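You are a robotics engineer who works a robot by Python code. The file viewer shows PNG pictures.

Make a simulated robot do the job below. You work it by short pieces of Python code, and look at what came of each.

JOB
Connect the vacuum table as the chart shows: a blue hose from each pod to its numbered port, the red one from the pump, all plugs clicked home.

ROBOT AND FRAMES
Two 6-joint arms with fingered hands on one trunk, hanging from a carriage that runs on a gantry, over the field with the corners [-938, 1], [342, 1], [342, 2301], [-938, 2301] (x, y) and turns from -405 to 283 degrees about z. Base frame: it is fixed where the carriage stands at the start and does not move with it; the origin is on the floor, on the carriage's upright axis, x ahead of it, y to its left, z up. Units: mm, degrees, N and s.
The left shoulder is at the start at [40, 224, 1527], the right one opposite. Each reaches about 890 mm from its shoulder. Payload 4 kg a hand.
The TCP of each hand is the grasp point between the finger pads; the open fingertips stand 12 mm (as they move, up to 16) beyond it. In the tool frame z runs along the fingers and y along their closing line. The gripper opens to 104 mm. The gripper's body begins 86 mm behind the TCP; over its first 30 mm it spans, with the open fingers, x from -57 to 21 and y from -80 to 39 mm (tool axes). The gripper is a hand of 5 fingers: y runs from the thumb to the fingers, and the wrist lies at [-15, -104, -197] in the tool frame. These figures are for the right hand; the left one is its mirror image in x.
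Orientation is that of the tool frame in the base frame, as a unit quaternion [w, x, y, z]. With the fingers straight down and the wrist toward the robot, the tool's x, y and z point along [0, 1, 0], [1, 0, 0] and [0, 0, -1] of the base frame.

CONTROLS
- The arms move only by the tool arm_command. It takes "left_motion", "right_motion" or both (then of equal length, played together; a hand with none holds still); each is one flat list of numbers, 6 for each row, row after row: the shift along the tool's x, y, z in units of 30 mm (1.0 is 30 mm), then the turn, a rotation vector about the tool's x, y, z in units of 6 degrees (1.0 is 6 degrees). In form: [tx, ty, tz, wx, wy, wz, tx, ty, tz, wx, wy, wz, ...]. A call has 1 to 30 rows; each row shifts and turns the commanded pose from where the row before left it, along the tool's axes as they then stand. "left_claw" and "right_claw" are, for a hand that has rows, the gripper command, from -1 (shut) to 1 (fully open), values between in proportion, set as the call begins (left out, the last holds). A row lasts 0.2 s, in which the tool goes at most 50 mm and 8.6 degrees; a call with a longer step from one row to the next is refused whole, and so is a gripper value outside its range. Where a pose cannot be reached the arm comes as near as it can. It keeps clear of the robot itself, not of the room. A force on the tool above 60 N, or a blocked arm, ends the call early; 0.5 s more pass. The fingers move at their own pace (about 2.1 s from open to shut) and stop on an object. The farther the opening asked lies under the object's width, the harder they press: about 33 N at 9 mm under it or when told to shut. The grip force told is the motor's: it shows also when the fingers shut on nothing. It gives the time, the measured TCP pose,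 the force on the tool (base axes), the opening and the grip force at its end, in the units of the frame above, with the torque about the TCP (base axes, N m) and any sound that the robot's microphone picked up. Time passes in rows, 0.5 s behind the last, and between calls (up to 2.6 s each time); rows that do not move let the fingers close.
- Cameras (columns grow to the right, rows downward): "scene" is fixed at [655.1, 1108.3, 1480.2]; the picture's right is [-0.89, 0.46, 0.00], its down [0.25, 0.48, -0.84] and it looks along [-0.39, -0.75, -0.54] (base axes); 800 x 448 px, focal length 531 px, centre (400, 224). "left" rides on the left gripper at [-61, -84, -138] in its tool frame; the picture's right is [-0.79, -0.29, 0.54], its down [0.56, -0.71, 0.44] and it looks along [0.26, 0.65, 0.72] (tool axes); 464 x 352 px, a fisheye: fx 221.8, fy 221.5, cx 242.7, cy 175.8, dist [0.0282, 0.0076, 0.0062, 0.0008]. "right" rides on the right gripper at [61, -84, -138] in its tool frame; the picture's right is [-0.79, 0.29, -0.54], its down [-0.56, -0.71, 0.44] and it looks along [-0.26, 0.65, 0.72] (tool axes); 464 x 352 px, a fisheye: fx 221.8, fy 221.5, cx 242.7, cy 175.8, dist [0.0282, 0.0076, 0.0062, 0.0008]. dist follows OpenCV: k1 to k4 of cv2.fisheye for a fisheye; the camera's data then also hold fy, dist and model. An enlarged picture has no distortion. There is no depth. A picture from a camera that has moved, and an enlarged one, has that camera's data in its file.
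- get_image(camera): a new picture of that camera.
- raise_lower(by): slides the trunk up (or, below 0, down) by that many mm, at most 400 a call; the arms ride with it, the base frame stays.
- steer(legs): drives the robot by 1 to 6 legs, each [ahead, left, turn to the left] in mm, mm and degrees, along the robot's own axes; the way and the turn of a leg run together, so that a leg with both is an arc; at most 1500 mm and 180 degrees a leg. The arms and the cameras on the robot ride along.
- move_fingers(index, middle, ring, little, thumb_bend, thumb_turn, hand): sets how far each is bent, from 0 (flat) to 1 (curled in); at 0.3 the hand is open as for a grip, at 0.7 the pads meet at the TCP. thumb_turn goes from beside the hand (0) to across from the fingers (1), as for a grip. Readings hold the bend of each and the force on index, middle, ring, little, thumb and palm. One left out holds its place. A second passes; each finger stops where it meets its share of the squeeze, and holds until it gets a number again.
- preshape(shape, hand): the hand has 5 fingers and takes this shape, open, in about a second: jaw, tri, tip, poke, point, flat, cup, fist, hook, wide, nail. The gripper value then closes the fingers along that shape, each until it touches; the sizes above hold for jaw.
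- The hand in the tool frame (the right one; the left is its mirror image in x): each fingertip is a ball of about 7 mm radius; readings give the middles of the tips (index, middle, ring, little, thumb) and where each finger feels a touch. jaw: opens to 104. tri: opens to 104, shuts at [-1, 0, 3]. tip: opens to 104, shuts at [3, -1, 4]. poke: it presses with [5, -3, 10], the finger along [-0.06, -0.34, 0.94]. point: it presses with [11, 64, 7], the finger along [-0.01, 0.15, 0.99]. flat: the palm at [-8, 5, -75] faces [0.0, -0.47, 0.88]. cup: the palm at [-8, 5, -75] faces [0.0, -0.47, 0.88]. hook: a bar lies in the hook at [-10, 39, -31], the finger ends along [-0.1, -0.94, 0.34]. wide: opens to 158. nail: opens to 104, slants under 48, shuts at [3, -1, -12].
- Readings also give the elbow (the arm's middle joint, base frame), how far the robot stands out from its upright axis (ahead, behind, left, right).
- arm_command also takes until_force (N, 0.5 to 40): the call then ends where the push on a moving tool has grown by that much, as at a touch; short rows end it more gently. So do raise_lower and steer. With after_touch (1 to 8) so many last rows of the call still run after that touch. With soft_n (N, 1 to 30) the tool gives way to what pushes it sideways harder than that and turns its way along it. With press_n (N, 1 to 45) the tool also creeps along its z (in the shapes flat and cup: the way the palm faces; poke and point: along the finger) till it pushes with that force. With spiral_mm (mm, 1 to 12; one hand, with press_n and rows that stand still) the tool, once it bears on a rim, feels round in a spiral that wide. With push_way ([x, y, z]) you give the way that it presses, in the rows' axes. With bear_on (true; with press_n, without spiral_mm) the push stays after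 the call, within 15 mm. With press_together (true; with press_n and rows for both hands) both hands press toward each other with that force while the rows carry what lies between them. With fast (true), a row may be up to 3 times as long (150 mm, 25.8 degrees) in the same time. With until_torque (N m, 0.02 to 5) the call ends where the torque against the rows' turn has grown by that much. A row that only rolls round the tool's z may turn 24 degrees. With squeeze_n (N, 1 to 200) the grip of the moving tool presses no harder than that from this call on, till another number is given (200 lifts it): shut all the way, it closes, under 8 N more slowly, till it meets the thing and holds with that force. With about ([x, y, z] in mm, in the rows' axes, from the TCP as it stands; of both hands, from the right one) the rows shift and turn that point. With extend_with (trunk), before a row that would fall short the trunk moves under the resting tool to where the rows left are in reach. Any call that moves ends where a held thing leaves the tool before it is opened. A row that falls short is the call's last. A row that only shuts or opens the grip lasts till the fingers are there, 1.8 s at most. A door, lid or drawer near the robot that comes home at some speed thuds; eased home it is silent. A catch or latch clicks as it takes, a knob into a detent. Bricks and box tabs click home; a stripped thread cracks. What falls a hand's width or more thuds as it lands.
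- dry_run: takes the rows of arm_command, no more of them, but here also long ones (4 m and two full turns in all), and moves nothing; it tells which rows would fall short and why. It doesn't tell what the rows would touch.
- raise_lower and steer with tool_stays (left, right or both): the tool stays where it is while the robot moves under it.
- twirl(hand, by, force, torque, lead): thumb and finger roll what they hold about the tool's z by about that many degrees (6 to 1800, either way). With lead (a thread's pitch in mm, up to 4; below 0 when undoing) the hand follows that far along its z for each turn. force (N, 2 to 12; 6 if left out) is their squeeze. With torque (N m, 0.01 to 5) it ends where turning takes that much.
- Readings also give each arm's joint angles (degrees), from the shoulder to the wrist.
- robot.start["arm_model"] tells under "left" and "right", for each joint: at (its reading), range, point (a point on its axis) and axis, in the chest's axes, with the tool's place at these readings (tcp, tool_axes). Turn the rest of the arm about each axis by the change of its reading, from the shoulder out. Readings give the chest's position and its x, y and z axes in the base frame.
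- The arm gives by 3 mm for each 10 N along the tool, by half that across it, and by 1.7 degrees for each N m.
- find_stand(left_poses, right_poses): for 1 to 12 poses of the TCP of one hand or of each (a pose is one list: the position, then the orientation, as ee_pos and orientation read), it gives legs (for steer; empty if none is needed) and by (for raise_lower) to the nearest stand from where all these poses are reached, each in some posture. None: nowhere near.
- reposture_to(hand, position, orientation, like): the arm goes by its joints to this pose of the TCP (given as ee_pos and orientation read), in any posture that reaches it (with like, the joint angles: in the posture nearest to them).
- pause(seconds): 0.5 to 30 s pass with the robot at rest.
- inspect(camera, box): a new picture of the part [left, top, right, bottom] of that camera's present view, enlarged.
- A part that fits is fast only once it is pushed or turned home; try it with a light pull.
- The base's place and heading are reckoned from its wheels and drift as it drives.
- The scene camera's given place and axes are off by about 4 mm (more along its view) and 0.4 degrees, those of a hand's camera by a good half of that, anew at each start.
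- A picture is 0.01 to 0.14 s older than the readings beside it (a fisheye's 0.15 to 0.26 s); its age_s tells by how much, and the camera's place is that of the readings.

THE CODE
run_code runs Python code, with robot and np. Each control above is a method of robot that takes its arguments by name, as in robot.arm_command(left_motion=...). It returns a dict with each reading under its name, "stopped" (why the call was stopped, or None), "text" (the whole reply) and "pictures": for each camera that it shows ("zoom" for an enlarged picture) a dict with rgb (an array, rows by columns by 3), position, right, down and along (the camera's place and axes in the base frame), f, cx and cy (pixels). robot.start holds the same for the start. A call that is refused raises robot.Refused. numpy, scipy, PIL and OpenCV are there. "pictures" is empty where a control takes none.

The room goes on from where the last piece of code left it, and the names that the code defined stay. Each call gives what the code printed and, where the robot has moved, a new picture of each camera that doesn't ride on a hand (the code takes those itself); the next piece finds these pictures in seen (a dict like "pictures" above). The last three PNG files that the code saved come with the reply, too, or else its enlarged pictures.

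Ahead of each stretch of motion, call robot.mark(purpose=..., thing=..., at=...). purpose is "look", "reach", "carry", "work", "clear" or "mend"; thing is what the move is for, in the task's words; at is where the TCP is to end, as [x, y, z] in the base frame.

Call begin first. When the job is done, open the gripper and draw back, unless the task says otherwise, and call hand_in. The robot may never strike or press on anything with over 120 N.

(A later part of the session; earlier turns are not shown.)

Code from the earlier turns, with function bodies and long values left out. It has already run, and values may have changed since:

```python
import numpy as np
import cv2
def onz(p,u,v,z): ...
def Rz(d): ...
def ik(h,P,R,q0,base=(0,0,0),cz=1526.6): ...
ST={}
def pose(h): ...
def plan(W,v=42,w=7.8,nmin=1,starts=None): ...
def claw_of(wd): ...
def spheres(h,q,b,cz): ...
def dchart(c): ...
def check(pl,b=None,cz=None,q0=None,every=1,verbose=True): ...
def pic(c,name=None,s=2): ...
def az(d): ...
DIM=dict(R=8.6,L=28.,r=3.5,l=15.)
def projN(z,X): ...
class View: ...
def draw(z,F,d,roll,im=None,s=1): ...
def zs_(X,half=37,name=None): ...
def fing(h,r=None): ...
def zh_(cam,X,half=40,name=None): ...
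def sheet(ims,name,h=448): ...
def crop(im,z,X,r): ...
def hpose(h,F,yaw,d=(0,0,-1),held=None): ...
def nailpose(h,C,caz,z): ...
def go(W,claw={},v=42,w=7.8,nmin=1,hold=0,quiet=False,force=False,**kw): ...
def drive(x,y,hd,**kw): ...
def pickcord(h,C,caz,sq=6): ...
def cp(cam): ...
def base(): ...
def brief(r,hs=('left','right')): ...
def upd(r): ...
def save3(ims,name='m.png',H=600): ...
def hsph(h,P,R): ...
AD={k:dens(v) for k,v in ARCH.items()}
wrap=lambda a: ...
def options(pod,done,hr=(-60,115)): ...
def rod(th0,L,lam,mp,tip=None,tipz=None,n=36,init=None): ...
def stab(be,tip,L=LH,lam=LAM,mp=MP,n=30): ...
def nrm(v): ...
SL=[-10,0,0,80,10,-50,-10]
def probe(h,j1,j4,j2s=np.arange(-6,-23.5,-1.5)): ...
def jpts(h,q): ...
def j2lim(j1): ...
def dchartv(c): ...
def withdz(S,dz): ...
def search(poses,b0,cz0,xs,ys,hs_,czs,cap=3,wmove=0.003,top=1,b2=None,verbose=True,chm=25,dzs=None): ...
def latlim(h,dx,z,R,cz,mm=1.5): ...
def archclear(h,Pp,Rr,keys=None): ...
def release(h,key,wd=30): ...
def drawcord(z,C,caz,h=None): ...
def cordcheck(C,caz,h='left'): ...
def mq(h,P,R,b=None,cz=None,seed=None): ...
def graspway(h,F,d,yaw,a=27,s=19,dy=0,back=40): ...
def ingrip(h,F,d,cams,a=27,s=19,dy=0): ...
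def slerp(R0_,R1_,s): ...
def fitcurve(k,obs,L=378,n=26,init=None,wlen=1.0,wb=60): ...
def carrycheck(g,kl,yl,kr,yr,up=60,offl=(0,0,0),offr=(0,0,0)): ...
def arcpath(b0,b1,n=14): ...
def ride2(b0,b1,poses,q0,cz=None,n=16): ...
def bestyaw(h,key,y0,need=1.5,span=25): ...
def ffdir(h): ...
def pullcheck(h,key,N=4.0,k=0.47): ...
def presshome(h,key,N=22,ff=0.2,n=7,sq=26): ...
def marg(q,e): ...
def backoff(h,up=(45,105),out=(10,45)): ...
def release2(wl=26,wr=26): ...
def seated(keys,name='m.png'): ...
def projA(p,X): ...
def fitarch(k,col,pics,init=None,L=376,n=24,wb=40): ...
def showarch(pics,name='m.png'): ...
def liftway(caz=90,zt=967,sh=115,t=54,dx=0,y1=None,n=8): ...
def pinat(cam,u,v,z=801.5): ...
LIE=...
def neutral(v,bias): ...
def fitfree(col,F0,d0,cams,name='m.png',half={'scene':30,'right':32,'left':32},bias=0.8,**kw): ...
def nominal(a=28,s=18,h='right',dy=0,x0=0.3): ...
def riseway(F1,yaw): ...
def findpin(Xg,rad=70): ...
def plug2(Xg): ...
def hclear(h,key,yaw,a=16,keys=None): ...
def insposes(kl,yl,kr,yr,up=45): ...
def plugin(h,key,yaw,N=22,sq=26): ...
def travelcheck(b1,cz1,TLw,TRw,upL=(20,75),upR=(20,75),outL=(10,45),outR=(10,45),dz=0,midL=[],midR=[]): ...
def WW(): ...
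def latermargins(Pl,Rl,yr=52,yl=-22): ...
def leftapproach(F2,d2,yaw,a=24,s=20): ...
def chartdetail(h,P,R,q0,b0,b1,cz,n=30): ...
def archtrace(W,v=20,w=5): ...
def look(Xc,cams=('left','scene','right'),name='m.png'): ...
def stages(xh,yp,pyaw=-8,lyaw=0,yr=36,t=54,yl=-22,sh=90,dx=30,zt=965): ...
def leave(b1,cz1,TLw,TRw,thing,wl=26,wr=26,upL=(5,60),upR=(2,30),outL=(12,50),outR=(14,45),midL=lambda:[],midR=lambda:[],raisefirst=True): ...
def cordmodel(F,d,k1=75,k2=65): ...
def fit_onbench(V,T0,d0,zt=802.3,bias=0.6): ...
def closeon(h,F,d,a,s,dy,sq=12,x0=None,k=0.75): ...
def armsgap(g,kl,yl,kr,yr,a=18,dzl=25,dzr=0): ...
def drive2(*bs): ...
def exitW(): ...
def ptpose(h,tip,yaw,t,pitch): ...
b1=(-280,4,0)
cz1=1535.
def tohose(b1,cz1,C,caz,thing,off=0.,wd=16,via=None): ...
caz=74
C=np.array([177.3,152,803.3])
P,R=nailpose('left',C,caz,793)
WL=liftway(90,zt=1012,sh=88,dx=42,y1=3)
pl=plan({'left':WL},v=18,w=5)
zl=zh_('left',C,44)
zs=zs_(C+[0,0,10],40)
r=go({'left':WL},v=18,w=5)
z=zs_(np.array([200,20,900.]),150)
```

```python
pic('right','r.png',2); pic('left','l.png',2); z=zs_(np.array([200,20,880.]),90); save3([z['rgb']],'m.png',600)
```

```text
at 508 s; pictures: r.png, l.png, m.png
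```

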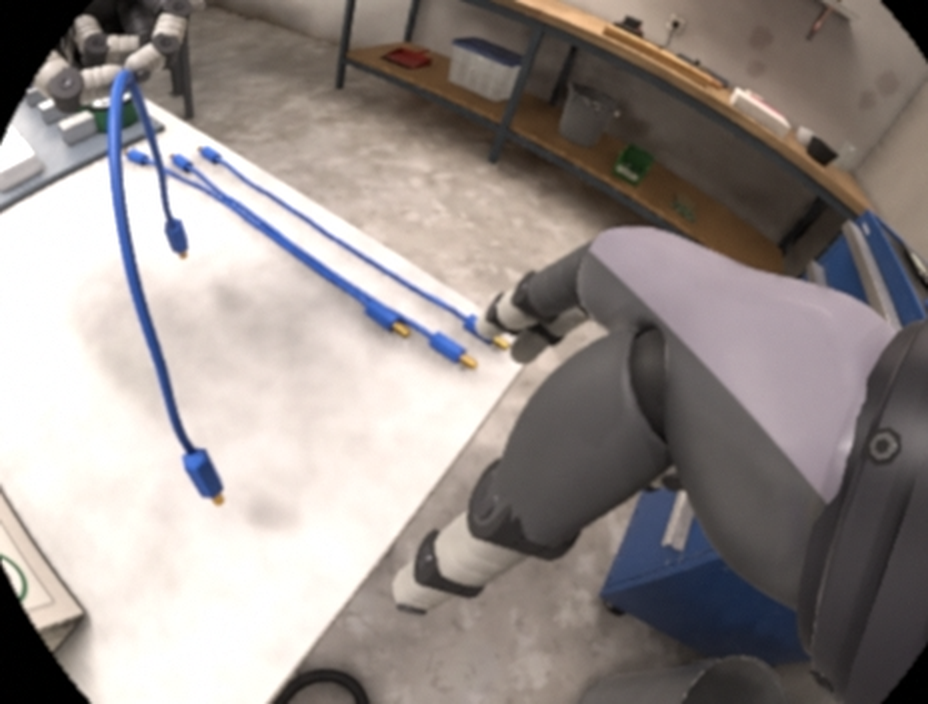

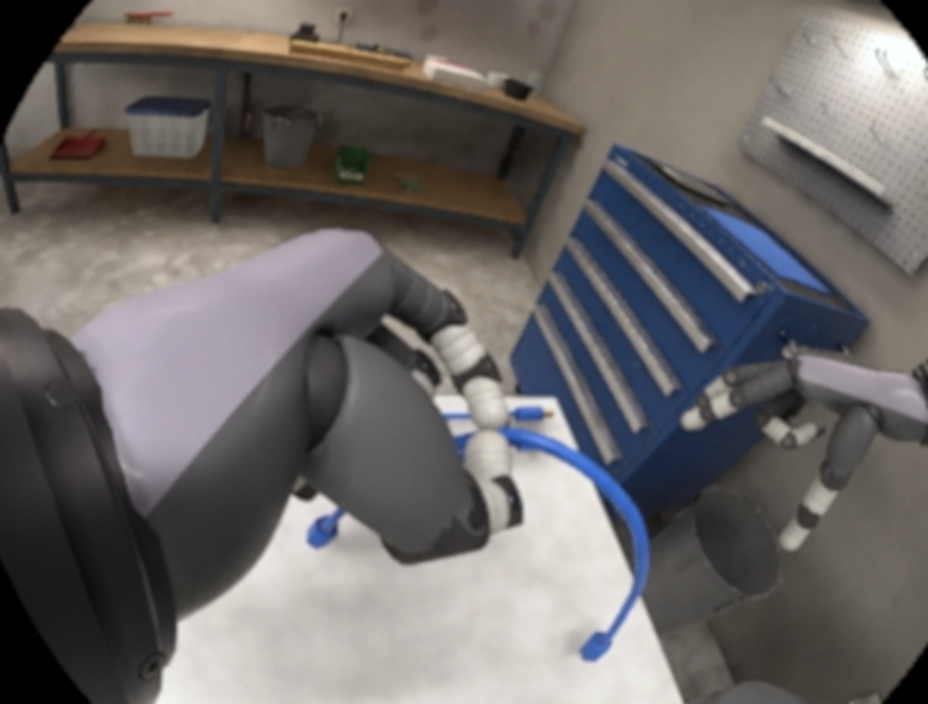

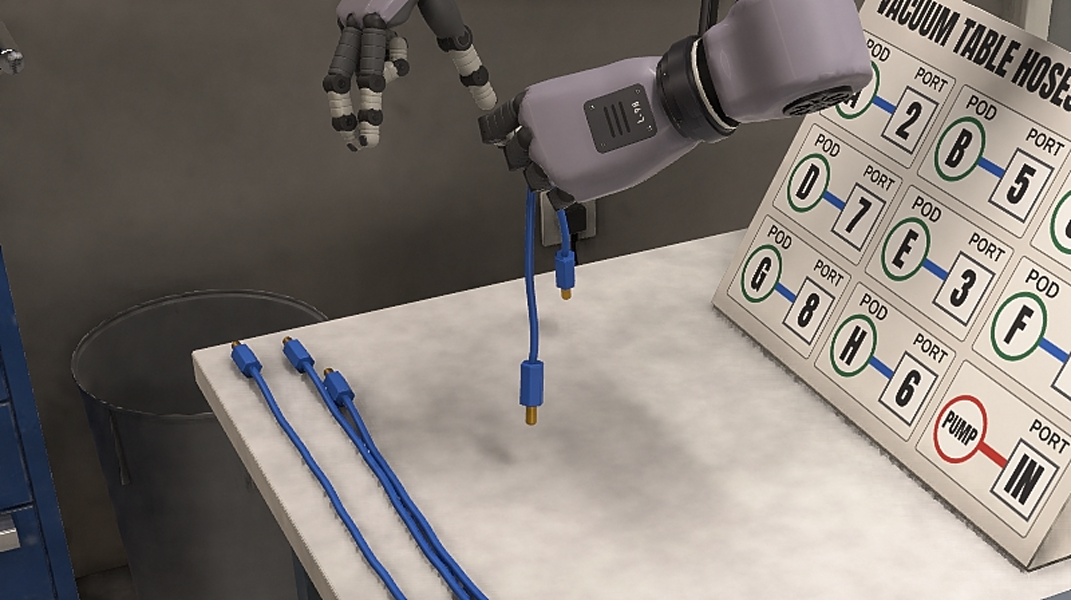

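```python
def tri2(obs):
    A_=np.zeros((3,3)); b_=np.zeros(3)
    for p,u,v in obs:
        o=np.array(p['position']); d=nrm(onz(p,u,v,700.)-o); M=np.eye(3)-np.outer(d,d); A_+=M; b_+=M@o
    return np.linalg.solve(A_,b_)
pr,pl_=cp('right'),cp('left')
Xf=tri2([(pr,203/2,473/2),(pl_,597/2,646/2)]); Xn=tri2([(pr,176/2,238/2),(pl_,322/2,531/2)]); print(Xf,Xn)
Z=np.array([0,0,1.])
for sx,sy in ((0,0),(15,-10),(25,-15)):
    Ff=np.r_[Xf[:2]+[sx,sy],815]; Fn=np.r_[Xn[:2]+[sx,sy],815]
    print(sx,sy,'rg',[mq('right',*hpose('right',Ff,y,-az(60)*0.2-Z,held=nominal(26,19,'right',-5))) for y in(26,36,46)],'lg',[mq('left',*hpose('left',Fn,y,az(60)*0.2-Z,held=nominal(25,20,'left',-4)),seed=SL) for y in(-32,-22)])
```

```text
[145.8 -44.8 858.4] [248.2 125.7 864.8]
0 0 rg [-1.5, 0.5, 3.1] lg [-0.9, 4.5]
15 -10 rg [-0.1, 2.4, 3.0] lg [-9.9, 1.3]
25 -15 rg [0.9, 3.5, -0.5] lg [-16.1, -4.8]
at 508 s; pictures: none, as the robot has not moved
```

```python
p,R=pose('left'); W={'left':[(p+[2,-16,-22],R),(p+[3,-20,-45],R)]}; check(plan(W,v=10,w=5))
r=go(W,v=9,w=5)
Fr,dr_,ro=fitfree('blue',np.r_[Xf[:2]+[3,-19],815.5],[0,0,-1],('left','right'),bias=0.8,wp=3,half={'left':22,'right':26})
pic('right','r.png',2)
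```

```text
left ikerr 0.0 chart (50, 'elbow', 7) qend [  4.  -7.   0.  77.  52. -45.  -7.] maxdq 2.0 j2min -7.0 j6 -51.0 -45.0
8 rows, t 509.6
left pos [221.9, 46.0, 966.8] F [0.0, 0.7, 0.2] M [-0.02, -0.02, 0.01] w 0.0 g 5.9
F [136.1 -85.7 814.5] d [-18. -36. -92.] tip [133.4 -91.1 800.6] roll 145 score 954
at 510 s; pictures: scene, m.png, r.png
```

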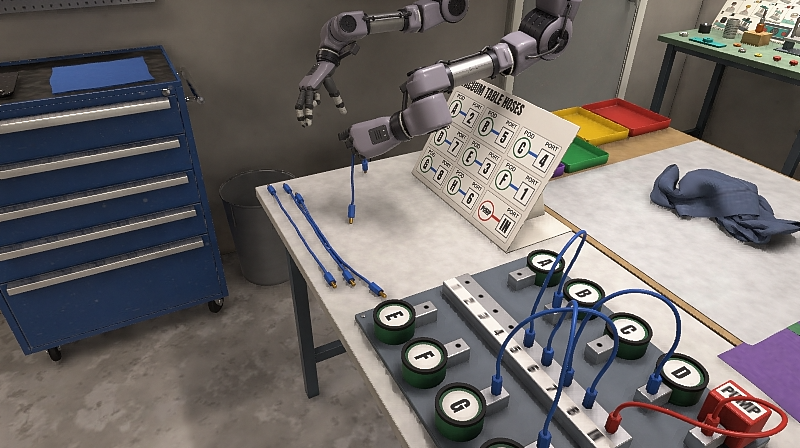

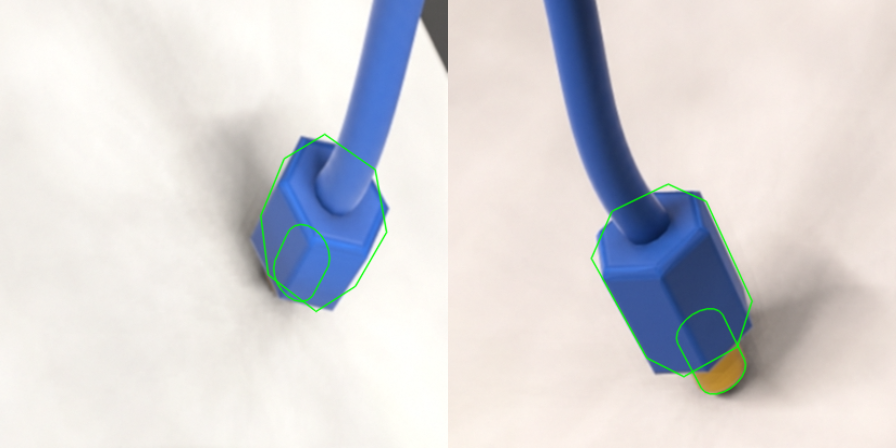

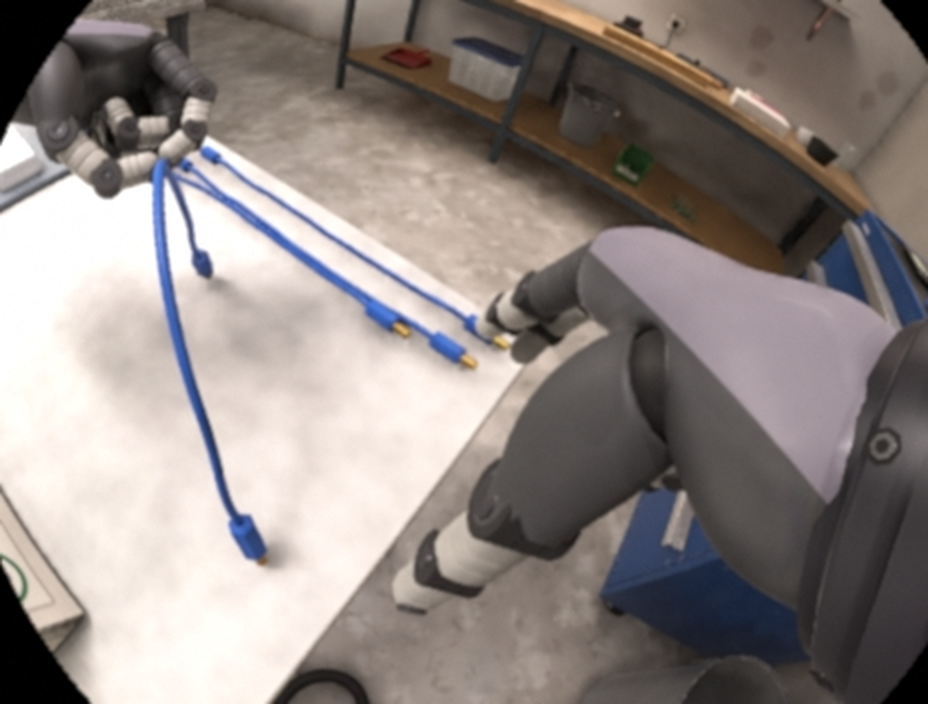

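```python
X=cordmodel(Fr,dr_)
def graspopts(F,d,opts):
    for yaw,a,dy in opts:
        G_=graspway('right',F,d,yaw,a,19,dy); c,rr=hsph('right',*G_[-1]); D=np.linalg.norm(c[:,None]-X[None,3:],axis=2)-rr[:,None]-3.3
        print(yaw,a,dy,'margins',[mq('right',*g) for g in G_],'cord',round(D.min()))
graspopts(Fr,dr_,[(y,27,-6) for y in (28,34,40,46,52)])
```

```text
28 27 -6 margins [1.7, -0.3, -2.1] cord 12
34 27 -6 margins [2.8, 0.9, -1.0] cord 12
40 27 -6 margins [4.3, 2.4, 0.5] cord 11
46 27 -6 margins [5.8, 4.1, 2.0] cord 11
52 27 -6 margins [2.0, 1.8, 3.3] cord 10
at 510 s; pictures: none, as the robot has not moved
```

```python
GA=(27,19,-6)
G_=graspway('right',Fr,dr_,45,*GA); W={'right':G_}; pl=plan(W,v=20,w=5); check(pl)
print([round(float((np.linalg.norm(hsph('right',P,R)[0][:,None]-X[None,3:],axis=2)-hsph('right',P,R)[1][:,None]).min())) for P,R in zip(*pl['right'])])
robot.mark(purpose='reach',thing='blue hose plug for port 4',at=[float(x) for x in G_[-1][0]])
r=go(W,claw={'right':claw_of(38)},v=20,w=5,hold=1)
def ingrip2(h,F,d,GA):
    o='left' if h=='right' else 'right'; p,R=pose(h); Fn,dn=nominal(GA[0],GA[1],h,GA[2]); out=[]; ims=[]
    for c in (h,o):
        z=zh_(c,F-7*d,30 if c==h else 22); V=neutral(View(z,'blue',F-7*d,42),0.6)
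        F1,d1,ro,sc=fit_onbench([V],(F+d*DIM['l'])[:2],d,802.0); out.append((F1,d1))
        print(c,'F',F1,'d',np.round(d1*100),'roll',round(ro),'err',R.T@(F1-d1*GA[1]-p)-(Fn-dn*GA[1])); im=draw(z,F1,d1,ro)
        T=p+np.array(ST[h+'_fingertips'])[[0,1,4]]@R.T
        for uv in projN(z,T): cv2.circle(im,tuple(uv.astype(int)),3,(255,255,0),-1)
        ims.append(im)
    save3(ims,'m.png',464); return out
fits=ingrip2('right',Fr,dr_,GA)
```

```text
right ikerr 0.0 chart (152, 'thumb', 12) qend [ 19. -10.   0.  45.  19. -58. -41.] maxdq 7.0 j2min -10.0 j6 -66.0 -58.0
[124, 121, 114, 106, 96, 86, 73, 58, 44, 31, 21, 17, 14]
13 rows, t 512.4
right pos [140.4, -79.9, 834.3] F [-0.4, 0.7, 0.0] M [0.03, 0.03, -0.02] w 37.2 g 0.1
right F [135.4 -83.9 816.1] d [-17. -33. -93.] roll 59 err [ 2.3  0.4 -2.1]
left F [136.  -84.3 816. ] d [-17. -36. -92.] roll 60 err [ 1.9  0.9 -2.1]
at 512 s; pictures: scene, m.png
```

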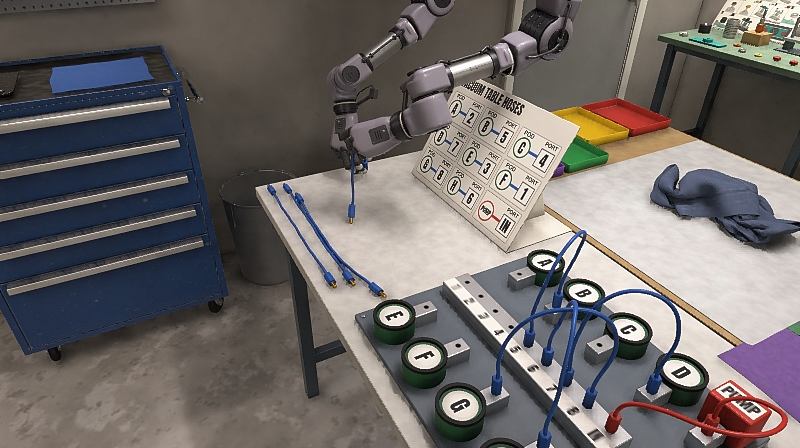

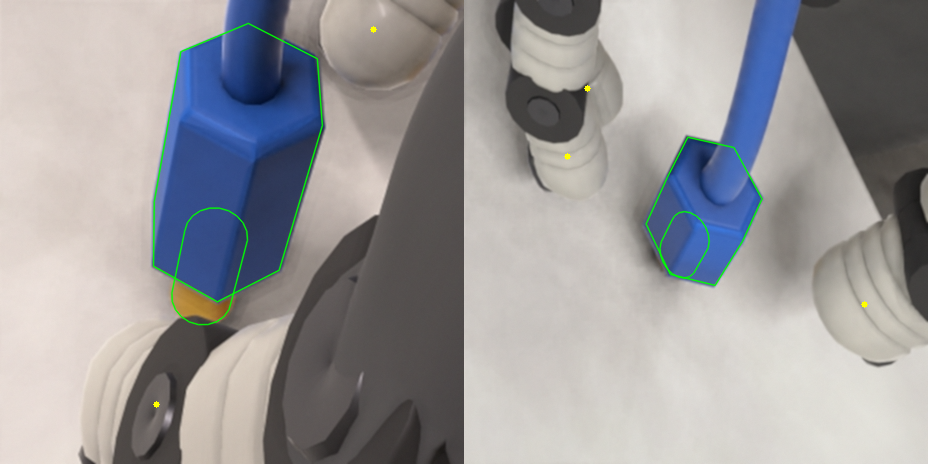

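```python
Fr=(fits[0][0]+fits[1][0])/2; dr_=nrm(fits[0][1]+fits[1][1])
r=closeon('right',Fr,dr_,*GA,x0=1.4,k=0.8)
pL=pose('left')[0]
def riseW(F1,yaw):
    p,R=pose('right'); Ph,Rh=hpose('right',F1,yaw,[0,0,-1],held=nominal(22,20,'right',-5))
    return {'right':[(p+[7,-10,45],slerp(R,Rh,0.1)),(p*0.4+Ph*0.6+[2,-15,0],slerp(R,Rh,0.65)),(Ph,Rh)]}
Xn=tri2([(cp('right'),0,0)]) if False else None
c=findpin(np.array([255,112.])); print([(a,X_.round(),n) for a,X_,n in c])
for F1,yaw in (([160,-92,1016],36),([165,-85,1016],38)):
    pl=plan(riseW(F1,yaw),v=22,w=5); print(F1,[mq('right',P,R_) for P,R_ in zip(*pl['right'])])
look(pose('right')[0]-[0,0,5],cams=('left','right'))
```

```text
shift [ 0.8  0.5 -1.7]
right pos [140.5, -79.2, 837.4] F [-0.2, 0.2, 0.4] M [-0.02, 0.02, -0.01] w 12.5 g 8.3
right bend [0.67, 0.66, 0.97, 0.98, 0.66, 1.0] ff [1.2, 3.2, 0.0, 0.0, 4.3, 0.0] tips [7.8, 13.5, 2.9] [0.2, -11.4, 1.8] touch [[2.9, 8.7, 0.8], [-8.2, 7.9, 3.6], None, None, [-1.2, -4.6, 2.4]]
[(22, array([270., 128., 806.]), np.int32(1067))]
[160, -92, 1016] [1.6, 1.5, 1.3, 1.3, 1.7, 2.8, 4.0, 4.9, 5.4, 5.6, 5.4, 5.1, 4.8]
[165, -85, 1016] [1.6, 1.5, 1.3, 1.3, 1.6, 2.6, 3.7, 4.6, 5.0, 5.1, 4.8, 4.4, 4.1]
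at 514 s; pictures: scene, m.png
```

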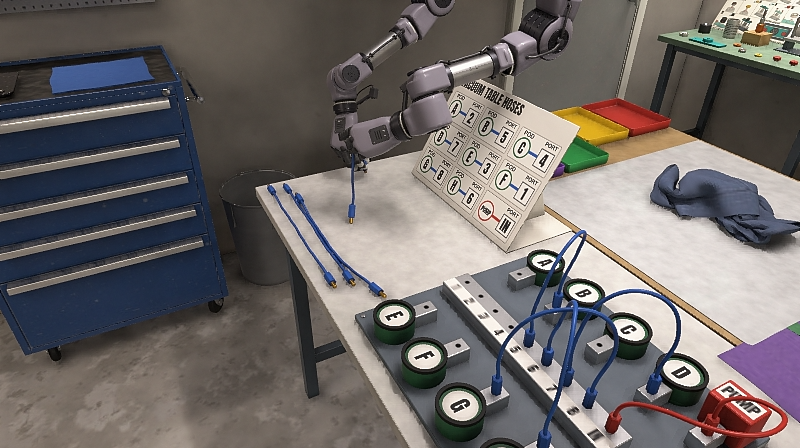

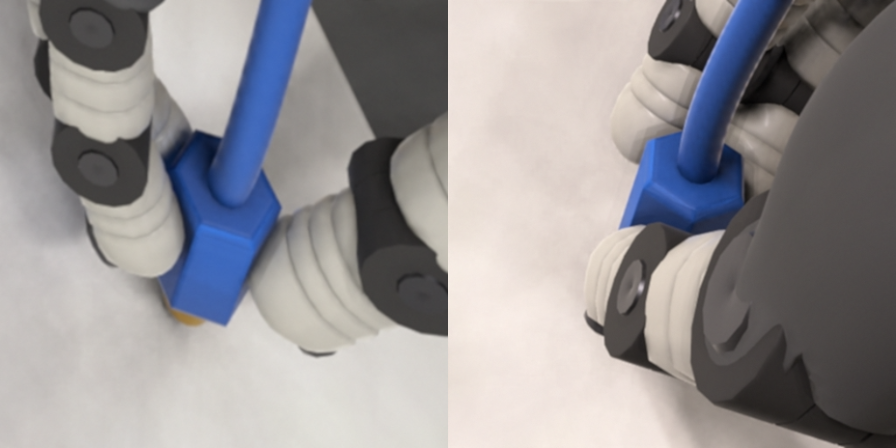

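```python
W=riseW([160,-88,1016],37); pL,RL=pose('left'); W['left']=[(pL+[-2,0,16],RL)]
check(plan(W,v=22,w=5))
robot.mark(purpose='carry',thing='blue hose plug for port 4',at=[float(x) for x in W['right'][-1][0]])
r=go(W,v=22,w=5); fing('right',r)
z=zs_(np.array([220,50,880.]),90); save3([z['rgb']],'m.png',600); pic('right','r.png',2)
```

```text
right ikerr 0.0 chart (152, 'thumb', 0) qend [  2.  -7.   0. 103.  34. -82. -29.] maxdq 7.0 j2min -10.0 j6 -82.0 -59.0
left ikerr 0.0 chart (50, 'elbow', 0) qend [  3.  -7.   0.  82.  49. -47.  -3.] maxdq 0.0 j2min -7.0 j6 -47.0 -45.0
arms (91, 'thumb', 'index', 5)
12 rows, t 517.4
right pos [162.8, -88.6, 1037.2] F [-0.1, -0.3, -0.5] M [-0.04, 0.01, 0.01] w 11.9 g 8.2
left pos [220.6, 46.9, 981.7] F [-0.7, 0.7, -0.5] M [-0.05, 0.0, 0.03] w 0.0 g 6.3
right bend [0.67, 0.66, 1.0, 1.0, 0.67, 1.0] ff [2.3, 6.0, 0.0, 0.1, 7.3, 0.0] tips [6.9, 12.2, 2.8] [0.4, -10.3, 1.8] touch [[4.4, 8.6, 1.3], [-8.1, 7.7, 3.0], None, None, [-2.0, -4.5, 2.6]]
at 518 s; pictures: scene, m.png, r.png
```

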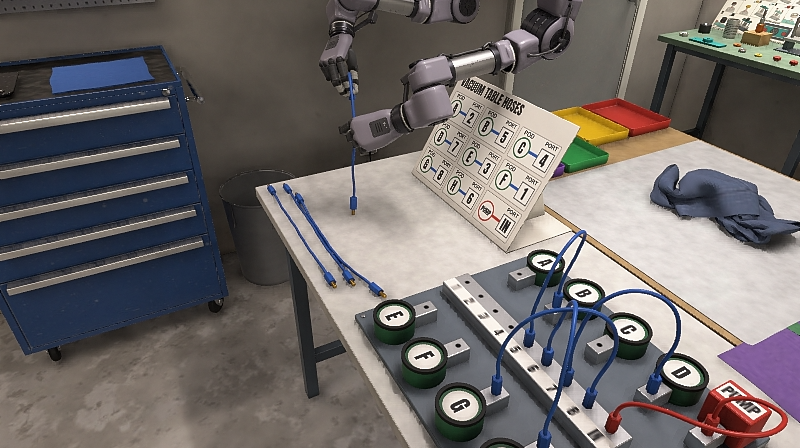

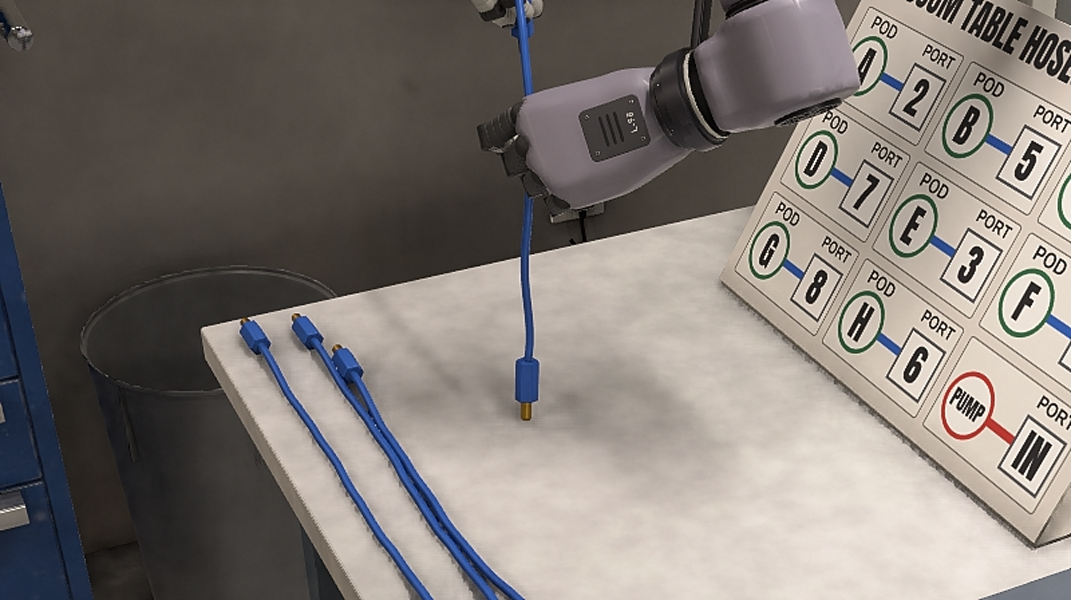

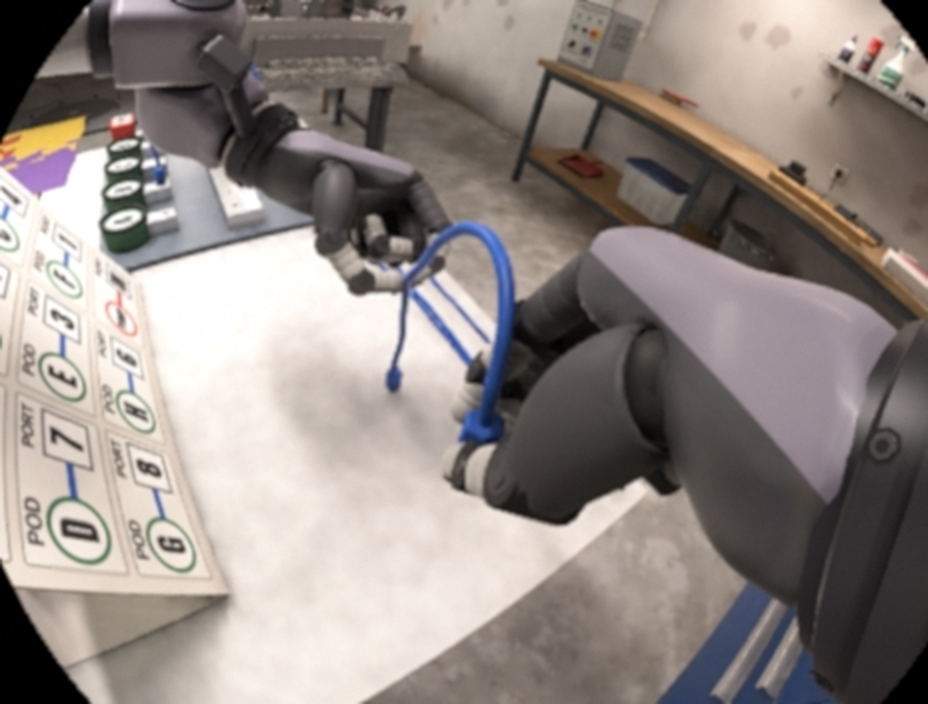

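```python
robot.mark(purpose='reach',thing='blue hose plug for pod C',at=[245.,95.,838.])
r=upd(robot.preshape(shape='tri',hand='left')); brief(r); fing('right',r)
F2,d2,ro=plug2([250,100])
for a in (25,28):
    print(a,[(yaw,[mq('left',*g,seed=SL) for g in graspway('left',F2,d2,yaw,a,20,-4,back=45)]) for yaw in (-35,-28,-21,-14)])
```

```text
left pos [220.5, 46.8, 981.5] F [0.3, 0.6, -0.3] M [-0.01, -0.03, -0.01] w 92.8 g 0.1
right pos [162.8, -88.5, 1037.0] F [0.4, 0.6, -0.6] M [-0.06, -0.01, 0.02] w 10.3 g 8.2
right bend [0.67, 0.66, 1.0, 1.0, 0.67, 1.0] ff [2.8, 5.6, 0.1, 0.0, 7.2, 0.0] tips [6.9, 12.2, 2.8] [0.1, -10.7, 3.3] touch [[4.1, 8.2, 1.1], [-8.5, 7.5, 4.8], None, None, [-1.9, -4.9, 3.1]]
[(59, array([292.,  58., 806.]), np.int32(834))]
F [294.2  56.3 819.5] d [ 31.  19. -93.] tip [298.9  59.1 805.3] roll 1 score 693
25 [(-35, [-22.4, -22.6, -18.0]), (-28, [-13.9, -16.0, -12.8]), (-21, [-6.1, -10.2, -8.5]), (-14, [0.2, -5.5, -5.4])]
28 [(-35, [-27.7, -27.4, -22.6]), (-28, [-18.9, -20.4, -16.9]), (-21, [-10.7, -14.2, -12.2]), (-14, [-3.5, -9.1, -8.6])]
at 520 s; pictures: scene, m.png
```

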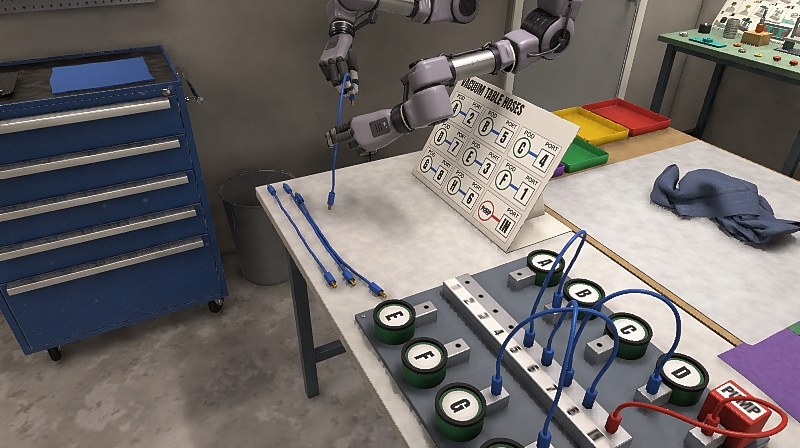

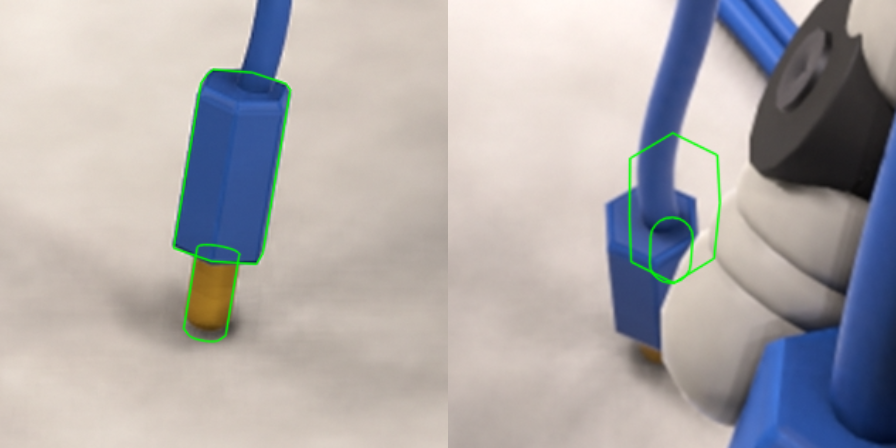

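```python
F0=np.array([289,47,816.]); d0=nrm([0.1,0,-1])
zs=zs_(F0-5*d0,22); zr=zh_('right',F0-7*d0,22)
Vs=[neutral(View(z,'blue',F0-7*d0,42),0.6) for z in (zs,zr)]
F2,d2,ro,sc=fit_onbench(Vs,F0[:2]+[1,0],d0,801.5); print(F2,d2*100,ro,sc)
sheet([crop(draw(z,F2,d2,ro),z,F2-7*d2,38) for z in (zs,zr)],'m.png')
for dx,dy in ((0,0),(-20,20),(-35,35),(-50,40)):
    print(dx,dy,[(yaw,mq('left',*graspway('left',F2+[dx,dy,0],d2,yaw,24,20,-4,back=45)[-1],seed=SL),mq('left',*graspway('left',F2+[dx,dy,0],d2,yaw,24,20,-4,back=45)[0],seed=SL)) for yaw in (-35,-25,-15,-5)])
pic('left','l.png',2)
```

```text
[291.5  49.7 816. ] [ 28.4   8.4 -95.5] -16.760683425136882 714.1820980574696
0 0 [(-35, -26.4, -31.3), (-25, -18.6, -18.7), (-15, -12.7, -7.4), (-5, -9.8, 1.2)]
-20 20 [(-35, -13.4, -18.6), (-25, -5.7, -6.4), (-15, -0.0, 3.3), (-5, 1.2, 1.7)]
-35 35 [(-35, -4.3, -9.8), (-25, 2.6, 2.1), (-15, 3.4, 4.5), (-5, 1.1, 2.1)]
-50 40 [(-35, 3.0, -1.2), (-25, 5.2, 5.1), (-15, 3.6, 4.7), (-5, 1.3, 2.3)]
at 520 s; pictures: m.png, l.png
```

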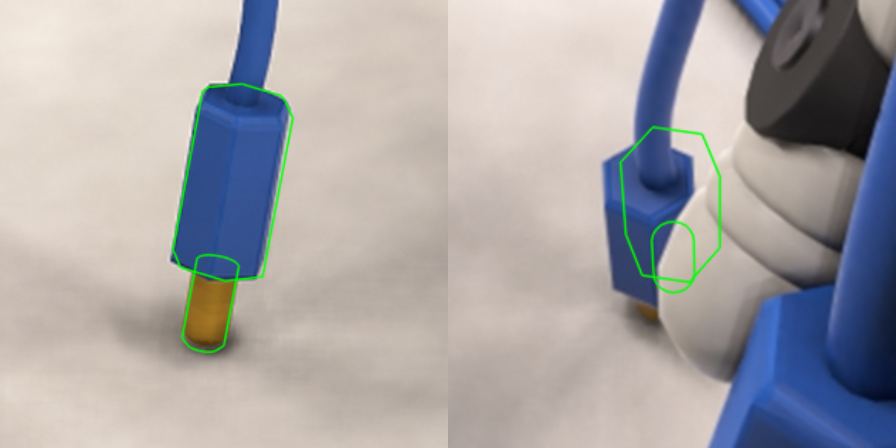

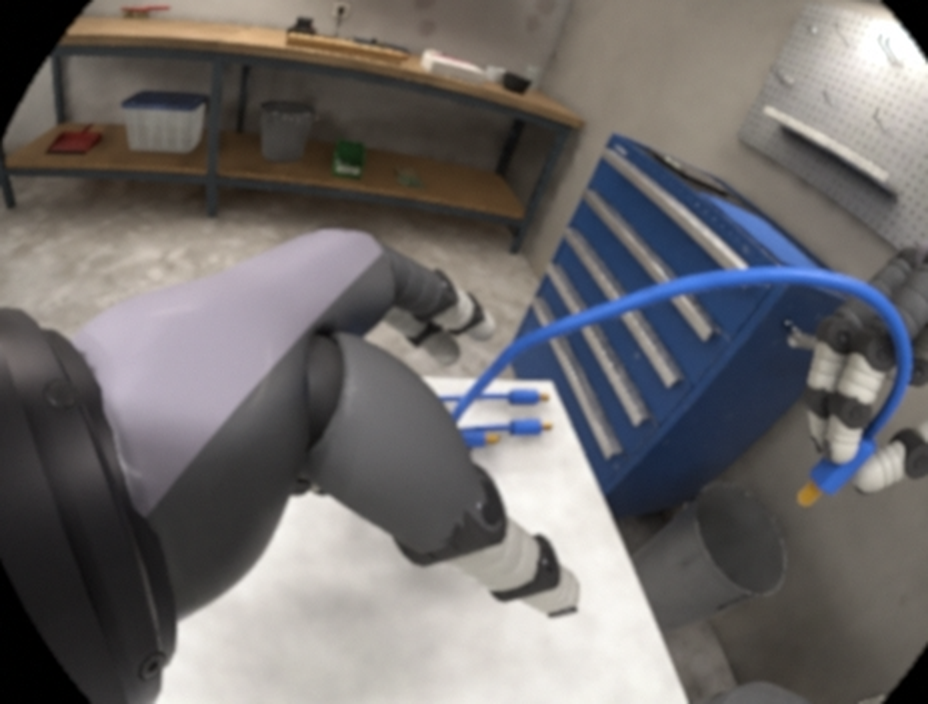

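```python
F2=np.array([289,47.,816]); d2=nrm([0.22,0.0,-1]); b=base(); cz=ST['chest position'][2]
for dx,dy,dh,dz in ((0,0,0,-35),(0,0,0,-55),(50,0,0,0),(70,0,0,0),(55,0,-4,0),(40,0,0,-25)):
    bb=(b[0]+dx,b[1]+dy,b[2]+dh); c_=cz+dz; o=[]
    for yaw in (-35,-25,-15):
        G_=graspway('left',F2,d2,yaw,24,20,-4,back=45); o.append((yaw,[mq('left',*g,b=bb,cz=c_,seed=SL) for g in (G_[0],G_[-1])]))
    q,e,_=ik('left',*G_[-1],SL,bb,c_); ch=min(dchart(c)-r for c,r,t in spheres('left',q,bb,c_))
    print(dx,dy,dh,dz,o,'chart',round(ch),'right',mq('right',*pose('right'),b=bb,cz=c_),'leftnow',mq('left',*pose('left'),b=bb,cz=c_))
```

```text
0 0 0 -35 [(-35, [-17.5, -10.9]), (-25, [-1.9, -0.2]), (-15, [5.3, 4.0])] chart 97 right 3.4 leftnow 2.5
0 0 0 -55 [(-35, [-4.9, 2.1]), (-25, [5.1, 5.5]), (-15, [6.2, 2.9])] chart 63 right 2.9 leftnow 1.8
50 0 0 0 [(-35, [-10.7, -6.7]), (-25, [2.5, 2.1]), (-15, [5.0, 3.8])] chart 120 right 3.0 leftnow 2.9
70 0 0 0 [(-35, [0.1, 3.0]), (-25, [5.9, 5.4]), (-15, [5.3, 3.2])] chart 106 right 2.5 leftnow 2.6
55 0 -4 0 [(-35, [1.2, 3.3]), (-25, [6.0, 5.7]), (-15, [4.8, 3.6])] chart 104 right -1.6 leftnow 5.9
40 0 0 -25 [(-35, [0.0, 3.6]), (-25, [6.1, 5.1]), (-15, [5.8, 2.7])] chart 83 right 2.5 leftnow 2.0
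at 520 s; pictures: none, as the robot has not moved
```

```python
r=upd(robot.steer(legs=[[65.,0.,0.]],tool_stays='both')); brief(r); print(base())
zs=zs_(F2-5*d2,22); zr=zh_('right',F2-7*d2,22)
F2s,d2s,ro,sc=fit_onbench([neutral(View(zs,'blue',F2-7*d2,42),0.6)],F2[:2]+[1,0],d2,801.5); print(F2s,d2s*100)
F2r,d2r,ro2,sc=fit_onbench([neutral(View(zr,'blue',F2-7*d2,42),0.6)],F2[:2]+[-3,-3],nrm([0.1,-0.1,-1]),801.5); print(F2r,d2r*100)
sheet([crop(draw(zs,F2s,d2s,ro),zs,F2-7*d2,38),crop(draw(zr,F2r,d2r,ro2),zr,F2-7*d2,38)],'m.png'); pic('left','l.png',2)
```

```text
left pos [218.9, 46.2, 983.2] F [0.4, -0.5, 0.4] M [0.02, 0.0, 0.03] w 101.5 g 0.1
right pos [163.1, -88.8, 1038.3] F [-0.4, 0.3, -0.9] M [-0.04, 0.01, 0.0] w 10.6 g 8.1
(-215.8, 3.7, 0.005729577932209639)
[291.3  49.1 816.3] [ 22.8  -0.1 -97.4]
[284.9  46.5 816.3] [ 23.2   4.3 -97.2]
at 522 s; pictures: scene, m.png, l.png
```

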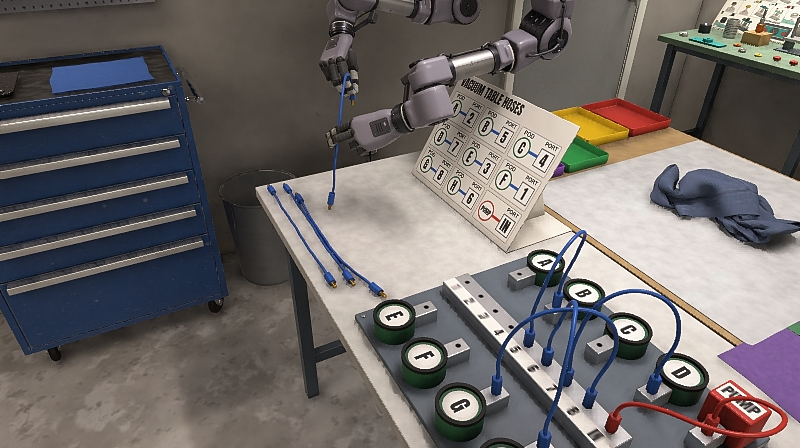

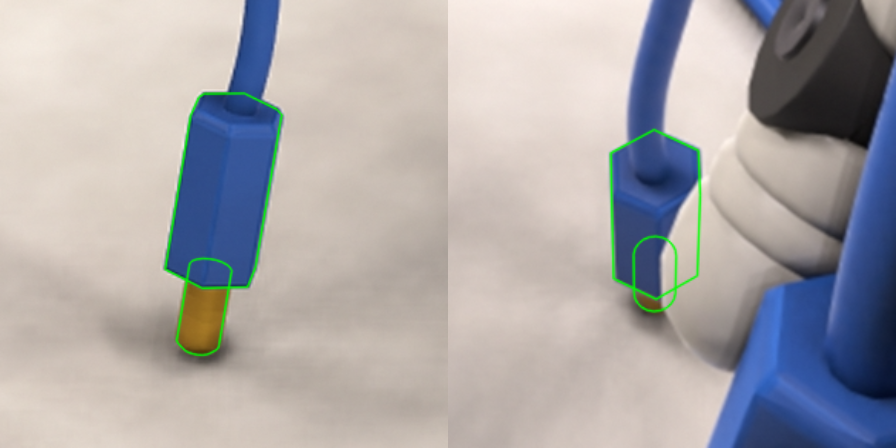

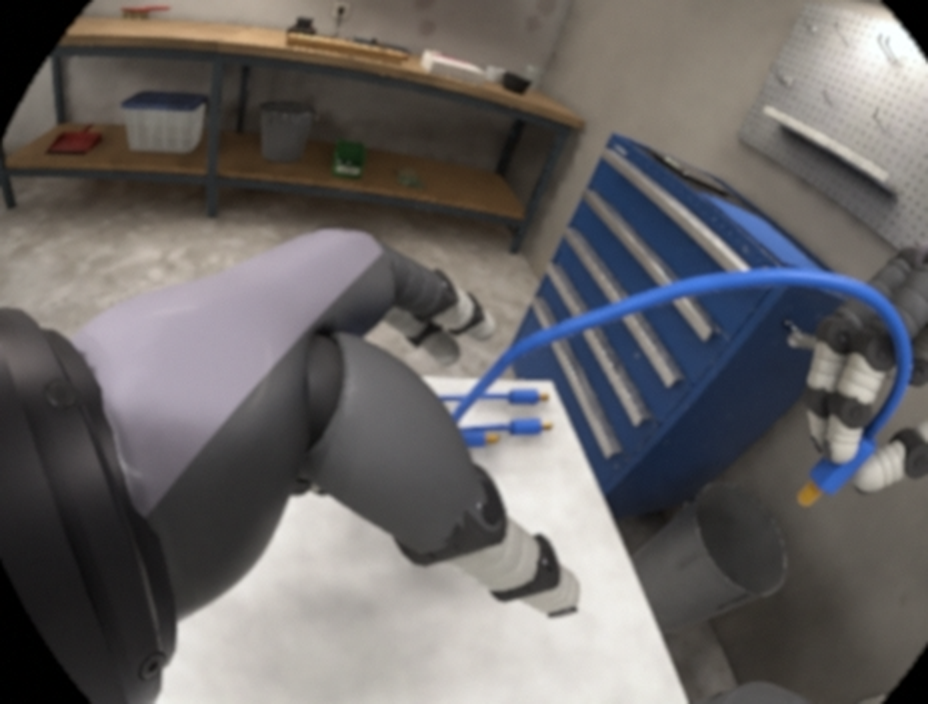

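```python
F2=np.array([287,47.5,816.2]); d2=nrm([0.23,0.02,-0.97]); GL=(25,20,-4)
def leftapproach(F2,d2,yaw,GL,out=44):
    p,R=pose('left'); G_=graspway('left',F2,d2,yaw,*GL,back=45); o=nrm(np.r_[G_[0][1][:2,0],0])
    WL=[(p+o*out+[0,0,-22],slerp(R,G_[0][1],0.25))]+G_; pl=plan({'left':WL},v=22,w=5); check(pl); print(min(mq('left',P,R_) for P,R_ in zip(*pl['left'])))
    r=go({'left':WL},claw={'left':claw_of(38)},v=22,w=5,hold=1)
    return ingrip2('left',F2,d2,GL)
fits=leftapproach(F2,d2,-26,GL)
```

```text
left ikerr 0.0 chart (50, 'elbow', 0) qend [ 19.  -6.   0.  40.  65. -33. -73.] maxdq 12.0 j2min -8.0 j6 -48.0 -33.0
2.5
15 rows, t 525.2
left pos [283.5, 49.2, 839.1] F [-0.3, -0.2, 0.2] M [0.01, 0.03, 0.02] w 37.7 g 0.0
left F [287.3  47.  816.7] d [ 26.   1. -97.] roll 0 err [-1.4 -1.   0.1]
right F [286.1  47.9 816.7] d [ 24.   7. -97.] roll 3 err [-2.1 -1.4  0.1]
at 525 s; pictures: scene, m.png
```

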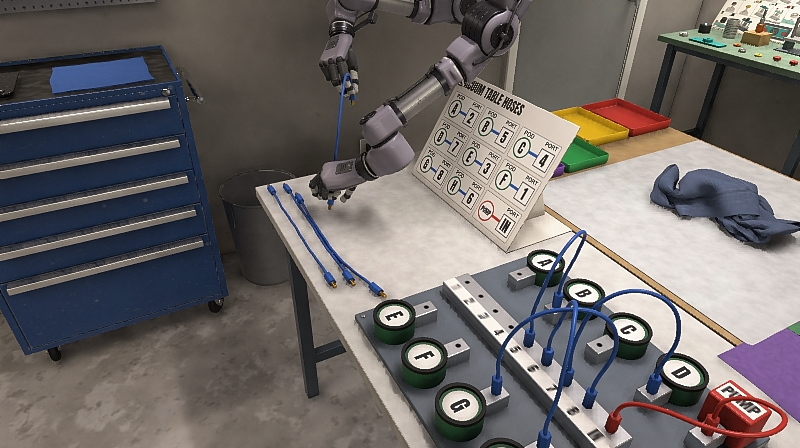

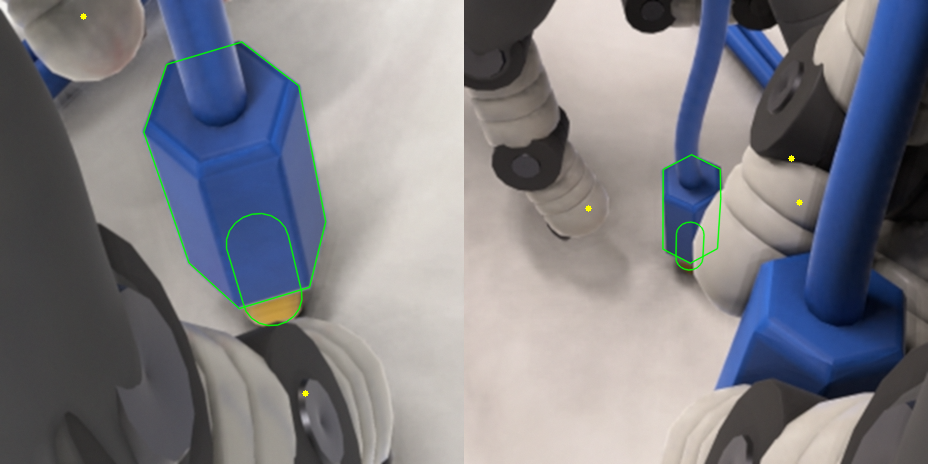

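```python
F2,d2=fits[0]
r=closeon('left',F2,d2,*GL,x0=-1.0,k=0.8)
look(pose('left')[0]-[0,0,8])
for a in (20,10):
    print('a',a,'L at C',[(y,hclear('left','C',y,a)) for y in range(-60,100,15)])
    print('a',a,'R at p4',[(y,hclear('right','p4',y,a)) for y in range(-15,150,15)])
print(AD['B'][::len(AD['B'])//12].round())
```

```text
shift [-2.2 -0.8  0.1]
left pos [282.1, 49.1, 838.3] F [0.2, -0.6, 0.4] M [0.01, 0.01, 0.01] w 6.4 g 8.5
left bend [0.68, 0.69, 0.98, 0.99, 0.65, 1.0] ff [5.0, 5.2, 0.0, 0.0, 9.0, 0.0] tips [-5.9, 7.7, 3.7] [0.2, -14.4, 3.7] touch [[-2.5, 5.8, 1.5], [7.9, 5.2, 4.0], None, None, [0.4, -9.4, 2.5]]
a 20 L at C [(-60, (-35, 'D')), (-45, (-28, 'D')), (-30, (-4, 'D')), (-15, (10, 'D')), (0, (18, 'D')), (15, (21, 'D')), (30, (29, 'D')), (45, (39, 'B')), (60, (14, 'B')), (75, (-11, 'B')), (90, (-12, 'B'))]
a 20 R at p4 [(-15, (-11, 'B')), (0, (-16, 'B')), (15, (-4, 'B')), (30, (16, 'B')), (45, (12, 'B')), (60, (8, 'B')), (75, (5, 'B')), (90, (3, 'B')), (105, (2, 'B')), (120, (-3, 'B')), (135, (-2, 'B'))]
a 10 L at C [(-60, (-28, 'D')), (-45, (-6, 'D')), (-30, (17, 'D')), (-15, (24, 'D')), (0, (32, 'D')), (15, (32, 'D')), (30, (37, 'D')), (45, (15, 'B')), (60, (-10, 'B')), (75, (-8, 'B')), (90, (-6, 'B'))]
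a 10 R at p4 [(-15, (-21, 'B')), (0, (-11, 'B')), (15, (-15, 'B')), (30, (-7, 'B')), (45, (9, 'B')), (60, (5, 'B')), (75, (2, 'B')), (90, (5, 'B')), (105, (1, 'B')), (120, (1, 'B')), (135, (0, 'B'))]
[[  72.  606.  855.]
 [  70.  606.  885.]
 [  65.  606.  914.]
 [  63.  604.  944.]
 [  65.  604.  974.]
 [  70.  614. 1001.]
 [  85.  630. 1020.]
 [ 111.  645. 1023.]
 [ 135.  653. 1009.]
 [ 154.  657.  986.]
 [ 166.  658.  959.]
 [ 174.  657.  930.]
 [ 176.  657.  900.]
 [ 176.  656.  870.]]
at 527 s; pictures: scene, m.png
```

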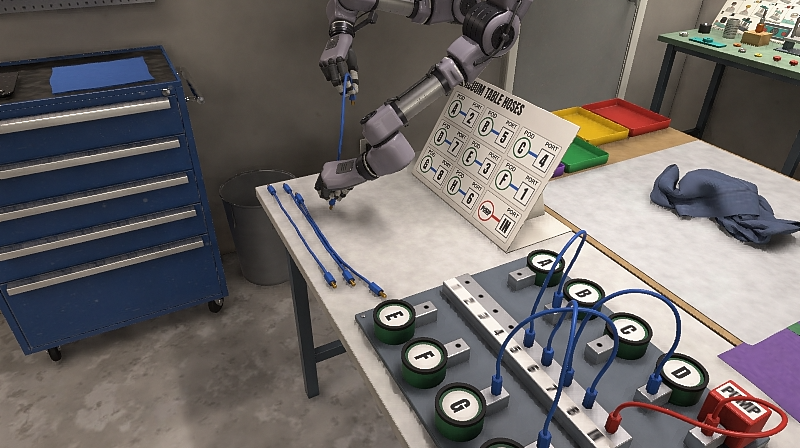

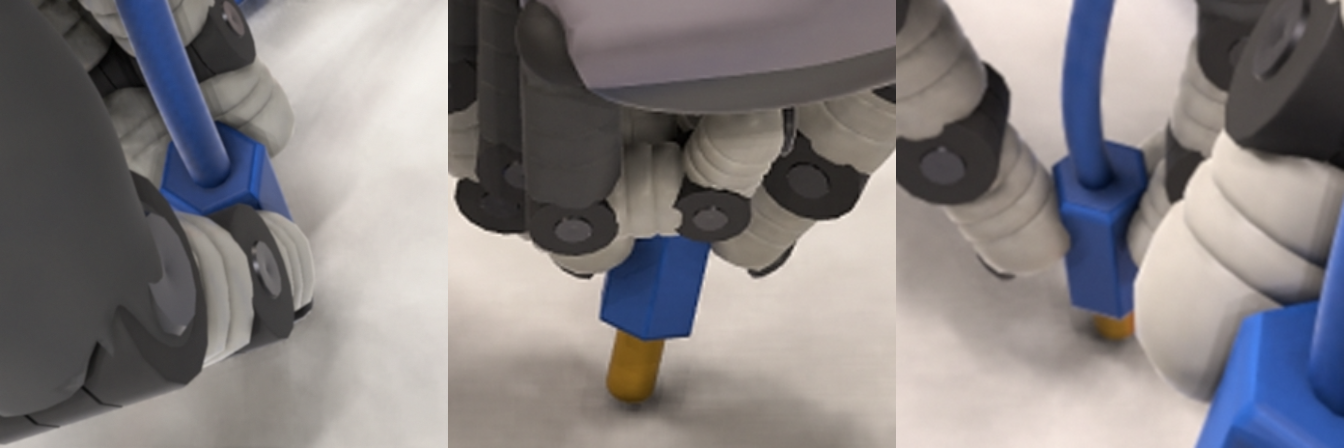

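```python
cz=ST['chest position'][2]
for yl,yr in ((0,65),(5,75),(-10,60),(10,85),(-5,75)):
    print('==',yl,yr,end=' ')
    g=search(insposes('C',yl,'p4',yr),base(),cz,np.arange(-420,-60,20),np.arange(200,560,20),np.arange(15,65,5),[1475,1505,1535,1565,1595],verbose=False)
    if g is not None: print('   arms',armsgap(g,'C',yl,'p4',yr))
print([l for l in robot.start['text'].split('\n') if 'trunk' in l.lower() or 'chest' in l.lower()][:6])
```

```text
== 0 65 stand [-340.  340.   35. 1475.] margins [5.4 4.1 0.9 2.2 2.7 2.3] chart 43 arch 68
   arms (79, 'index', 'index')
== 5 75 stand [-300.  300.   40. 1475.] margins [5.6 4.9 1.7 2.4 2.6 2. ] chart 43 arch 74
   arms (75, 'index', 'index')
== -10 60 stand [-360.  380.   30. 1475.] margins [5.  5.1 1.9 1.6 4.2 1.8] chart 50 arch 52
   arms (80, 'index', 'index')
== 10 85 stand [-140.  360.   50. 1595.] margins [2.5 3.3 1.  5.8 4.4 1.8] chart 177 arch 70
   arms (72, 'index', 'index')
== -5 75 stand [-220.  380.   40. 1565.] margins [2.5 3.9 1.6 4.7 4.1 1.4] chart 118 arch 51
   arms (71, 'index', 'index')
['trunk travel left (down, up): [-700.0, 100.0]', 'chest position: [0.5, 0.2, 1526.6]', 'chest axes: [[1.0, 0.0, 0.0], [0.0, 1.0, 0.0], [0.0, 0.0, 1.0]]']
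at 527 s; pictures: none, as the robot has not moved
```

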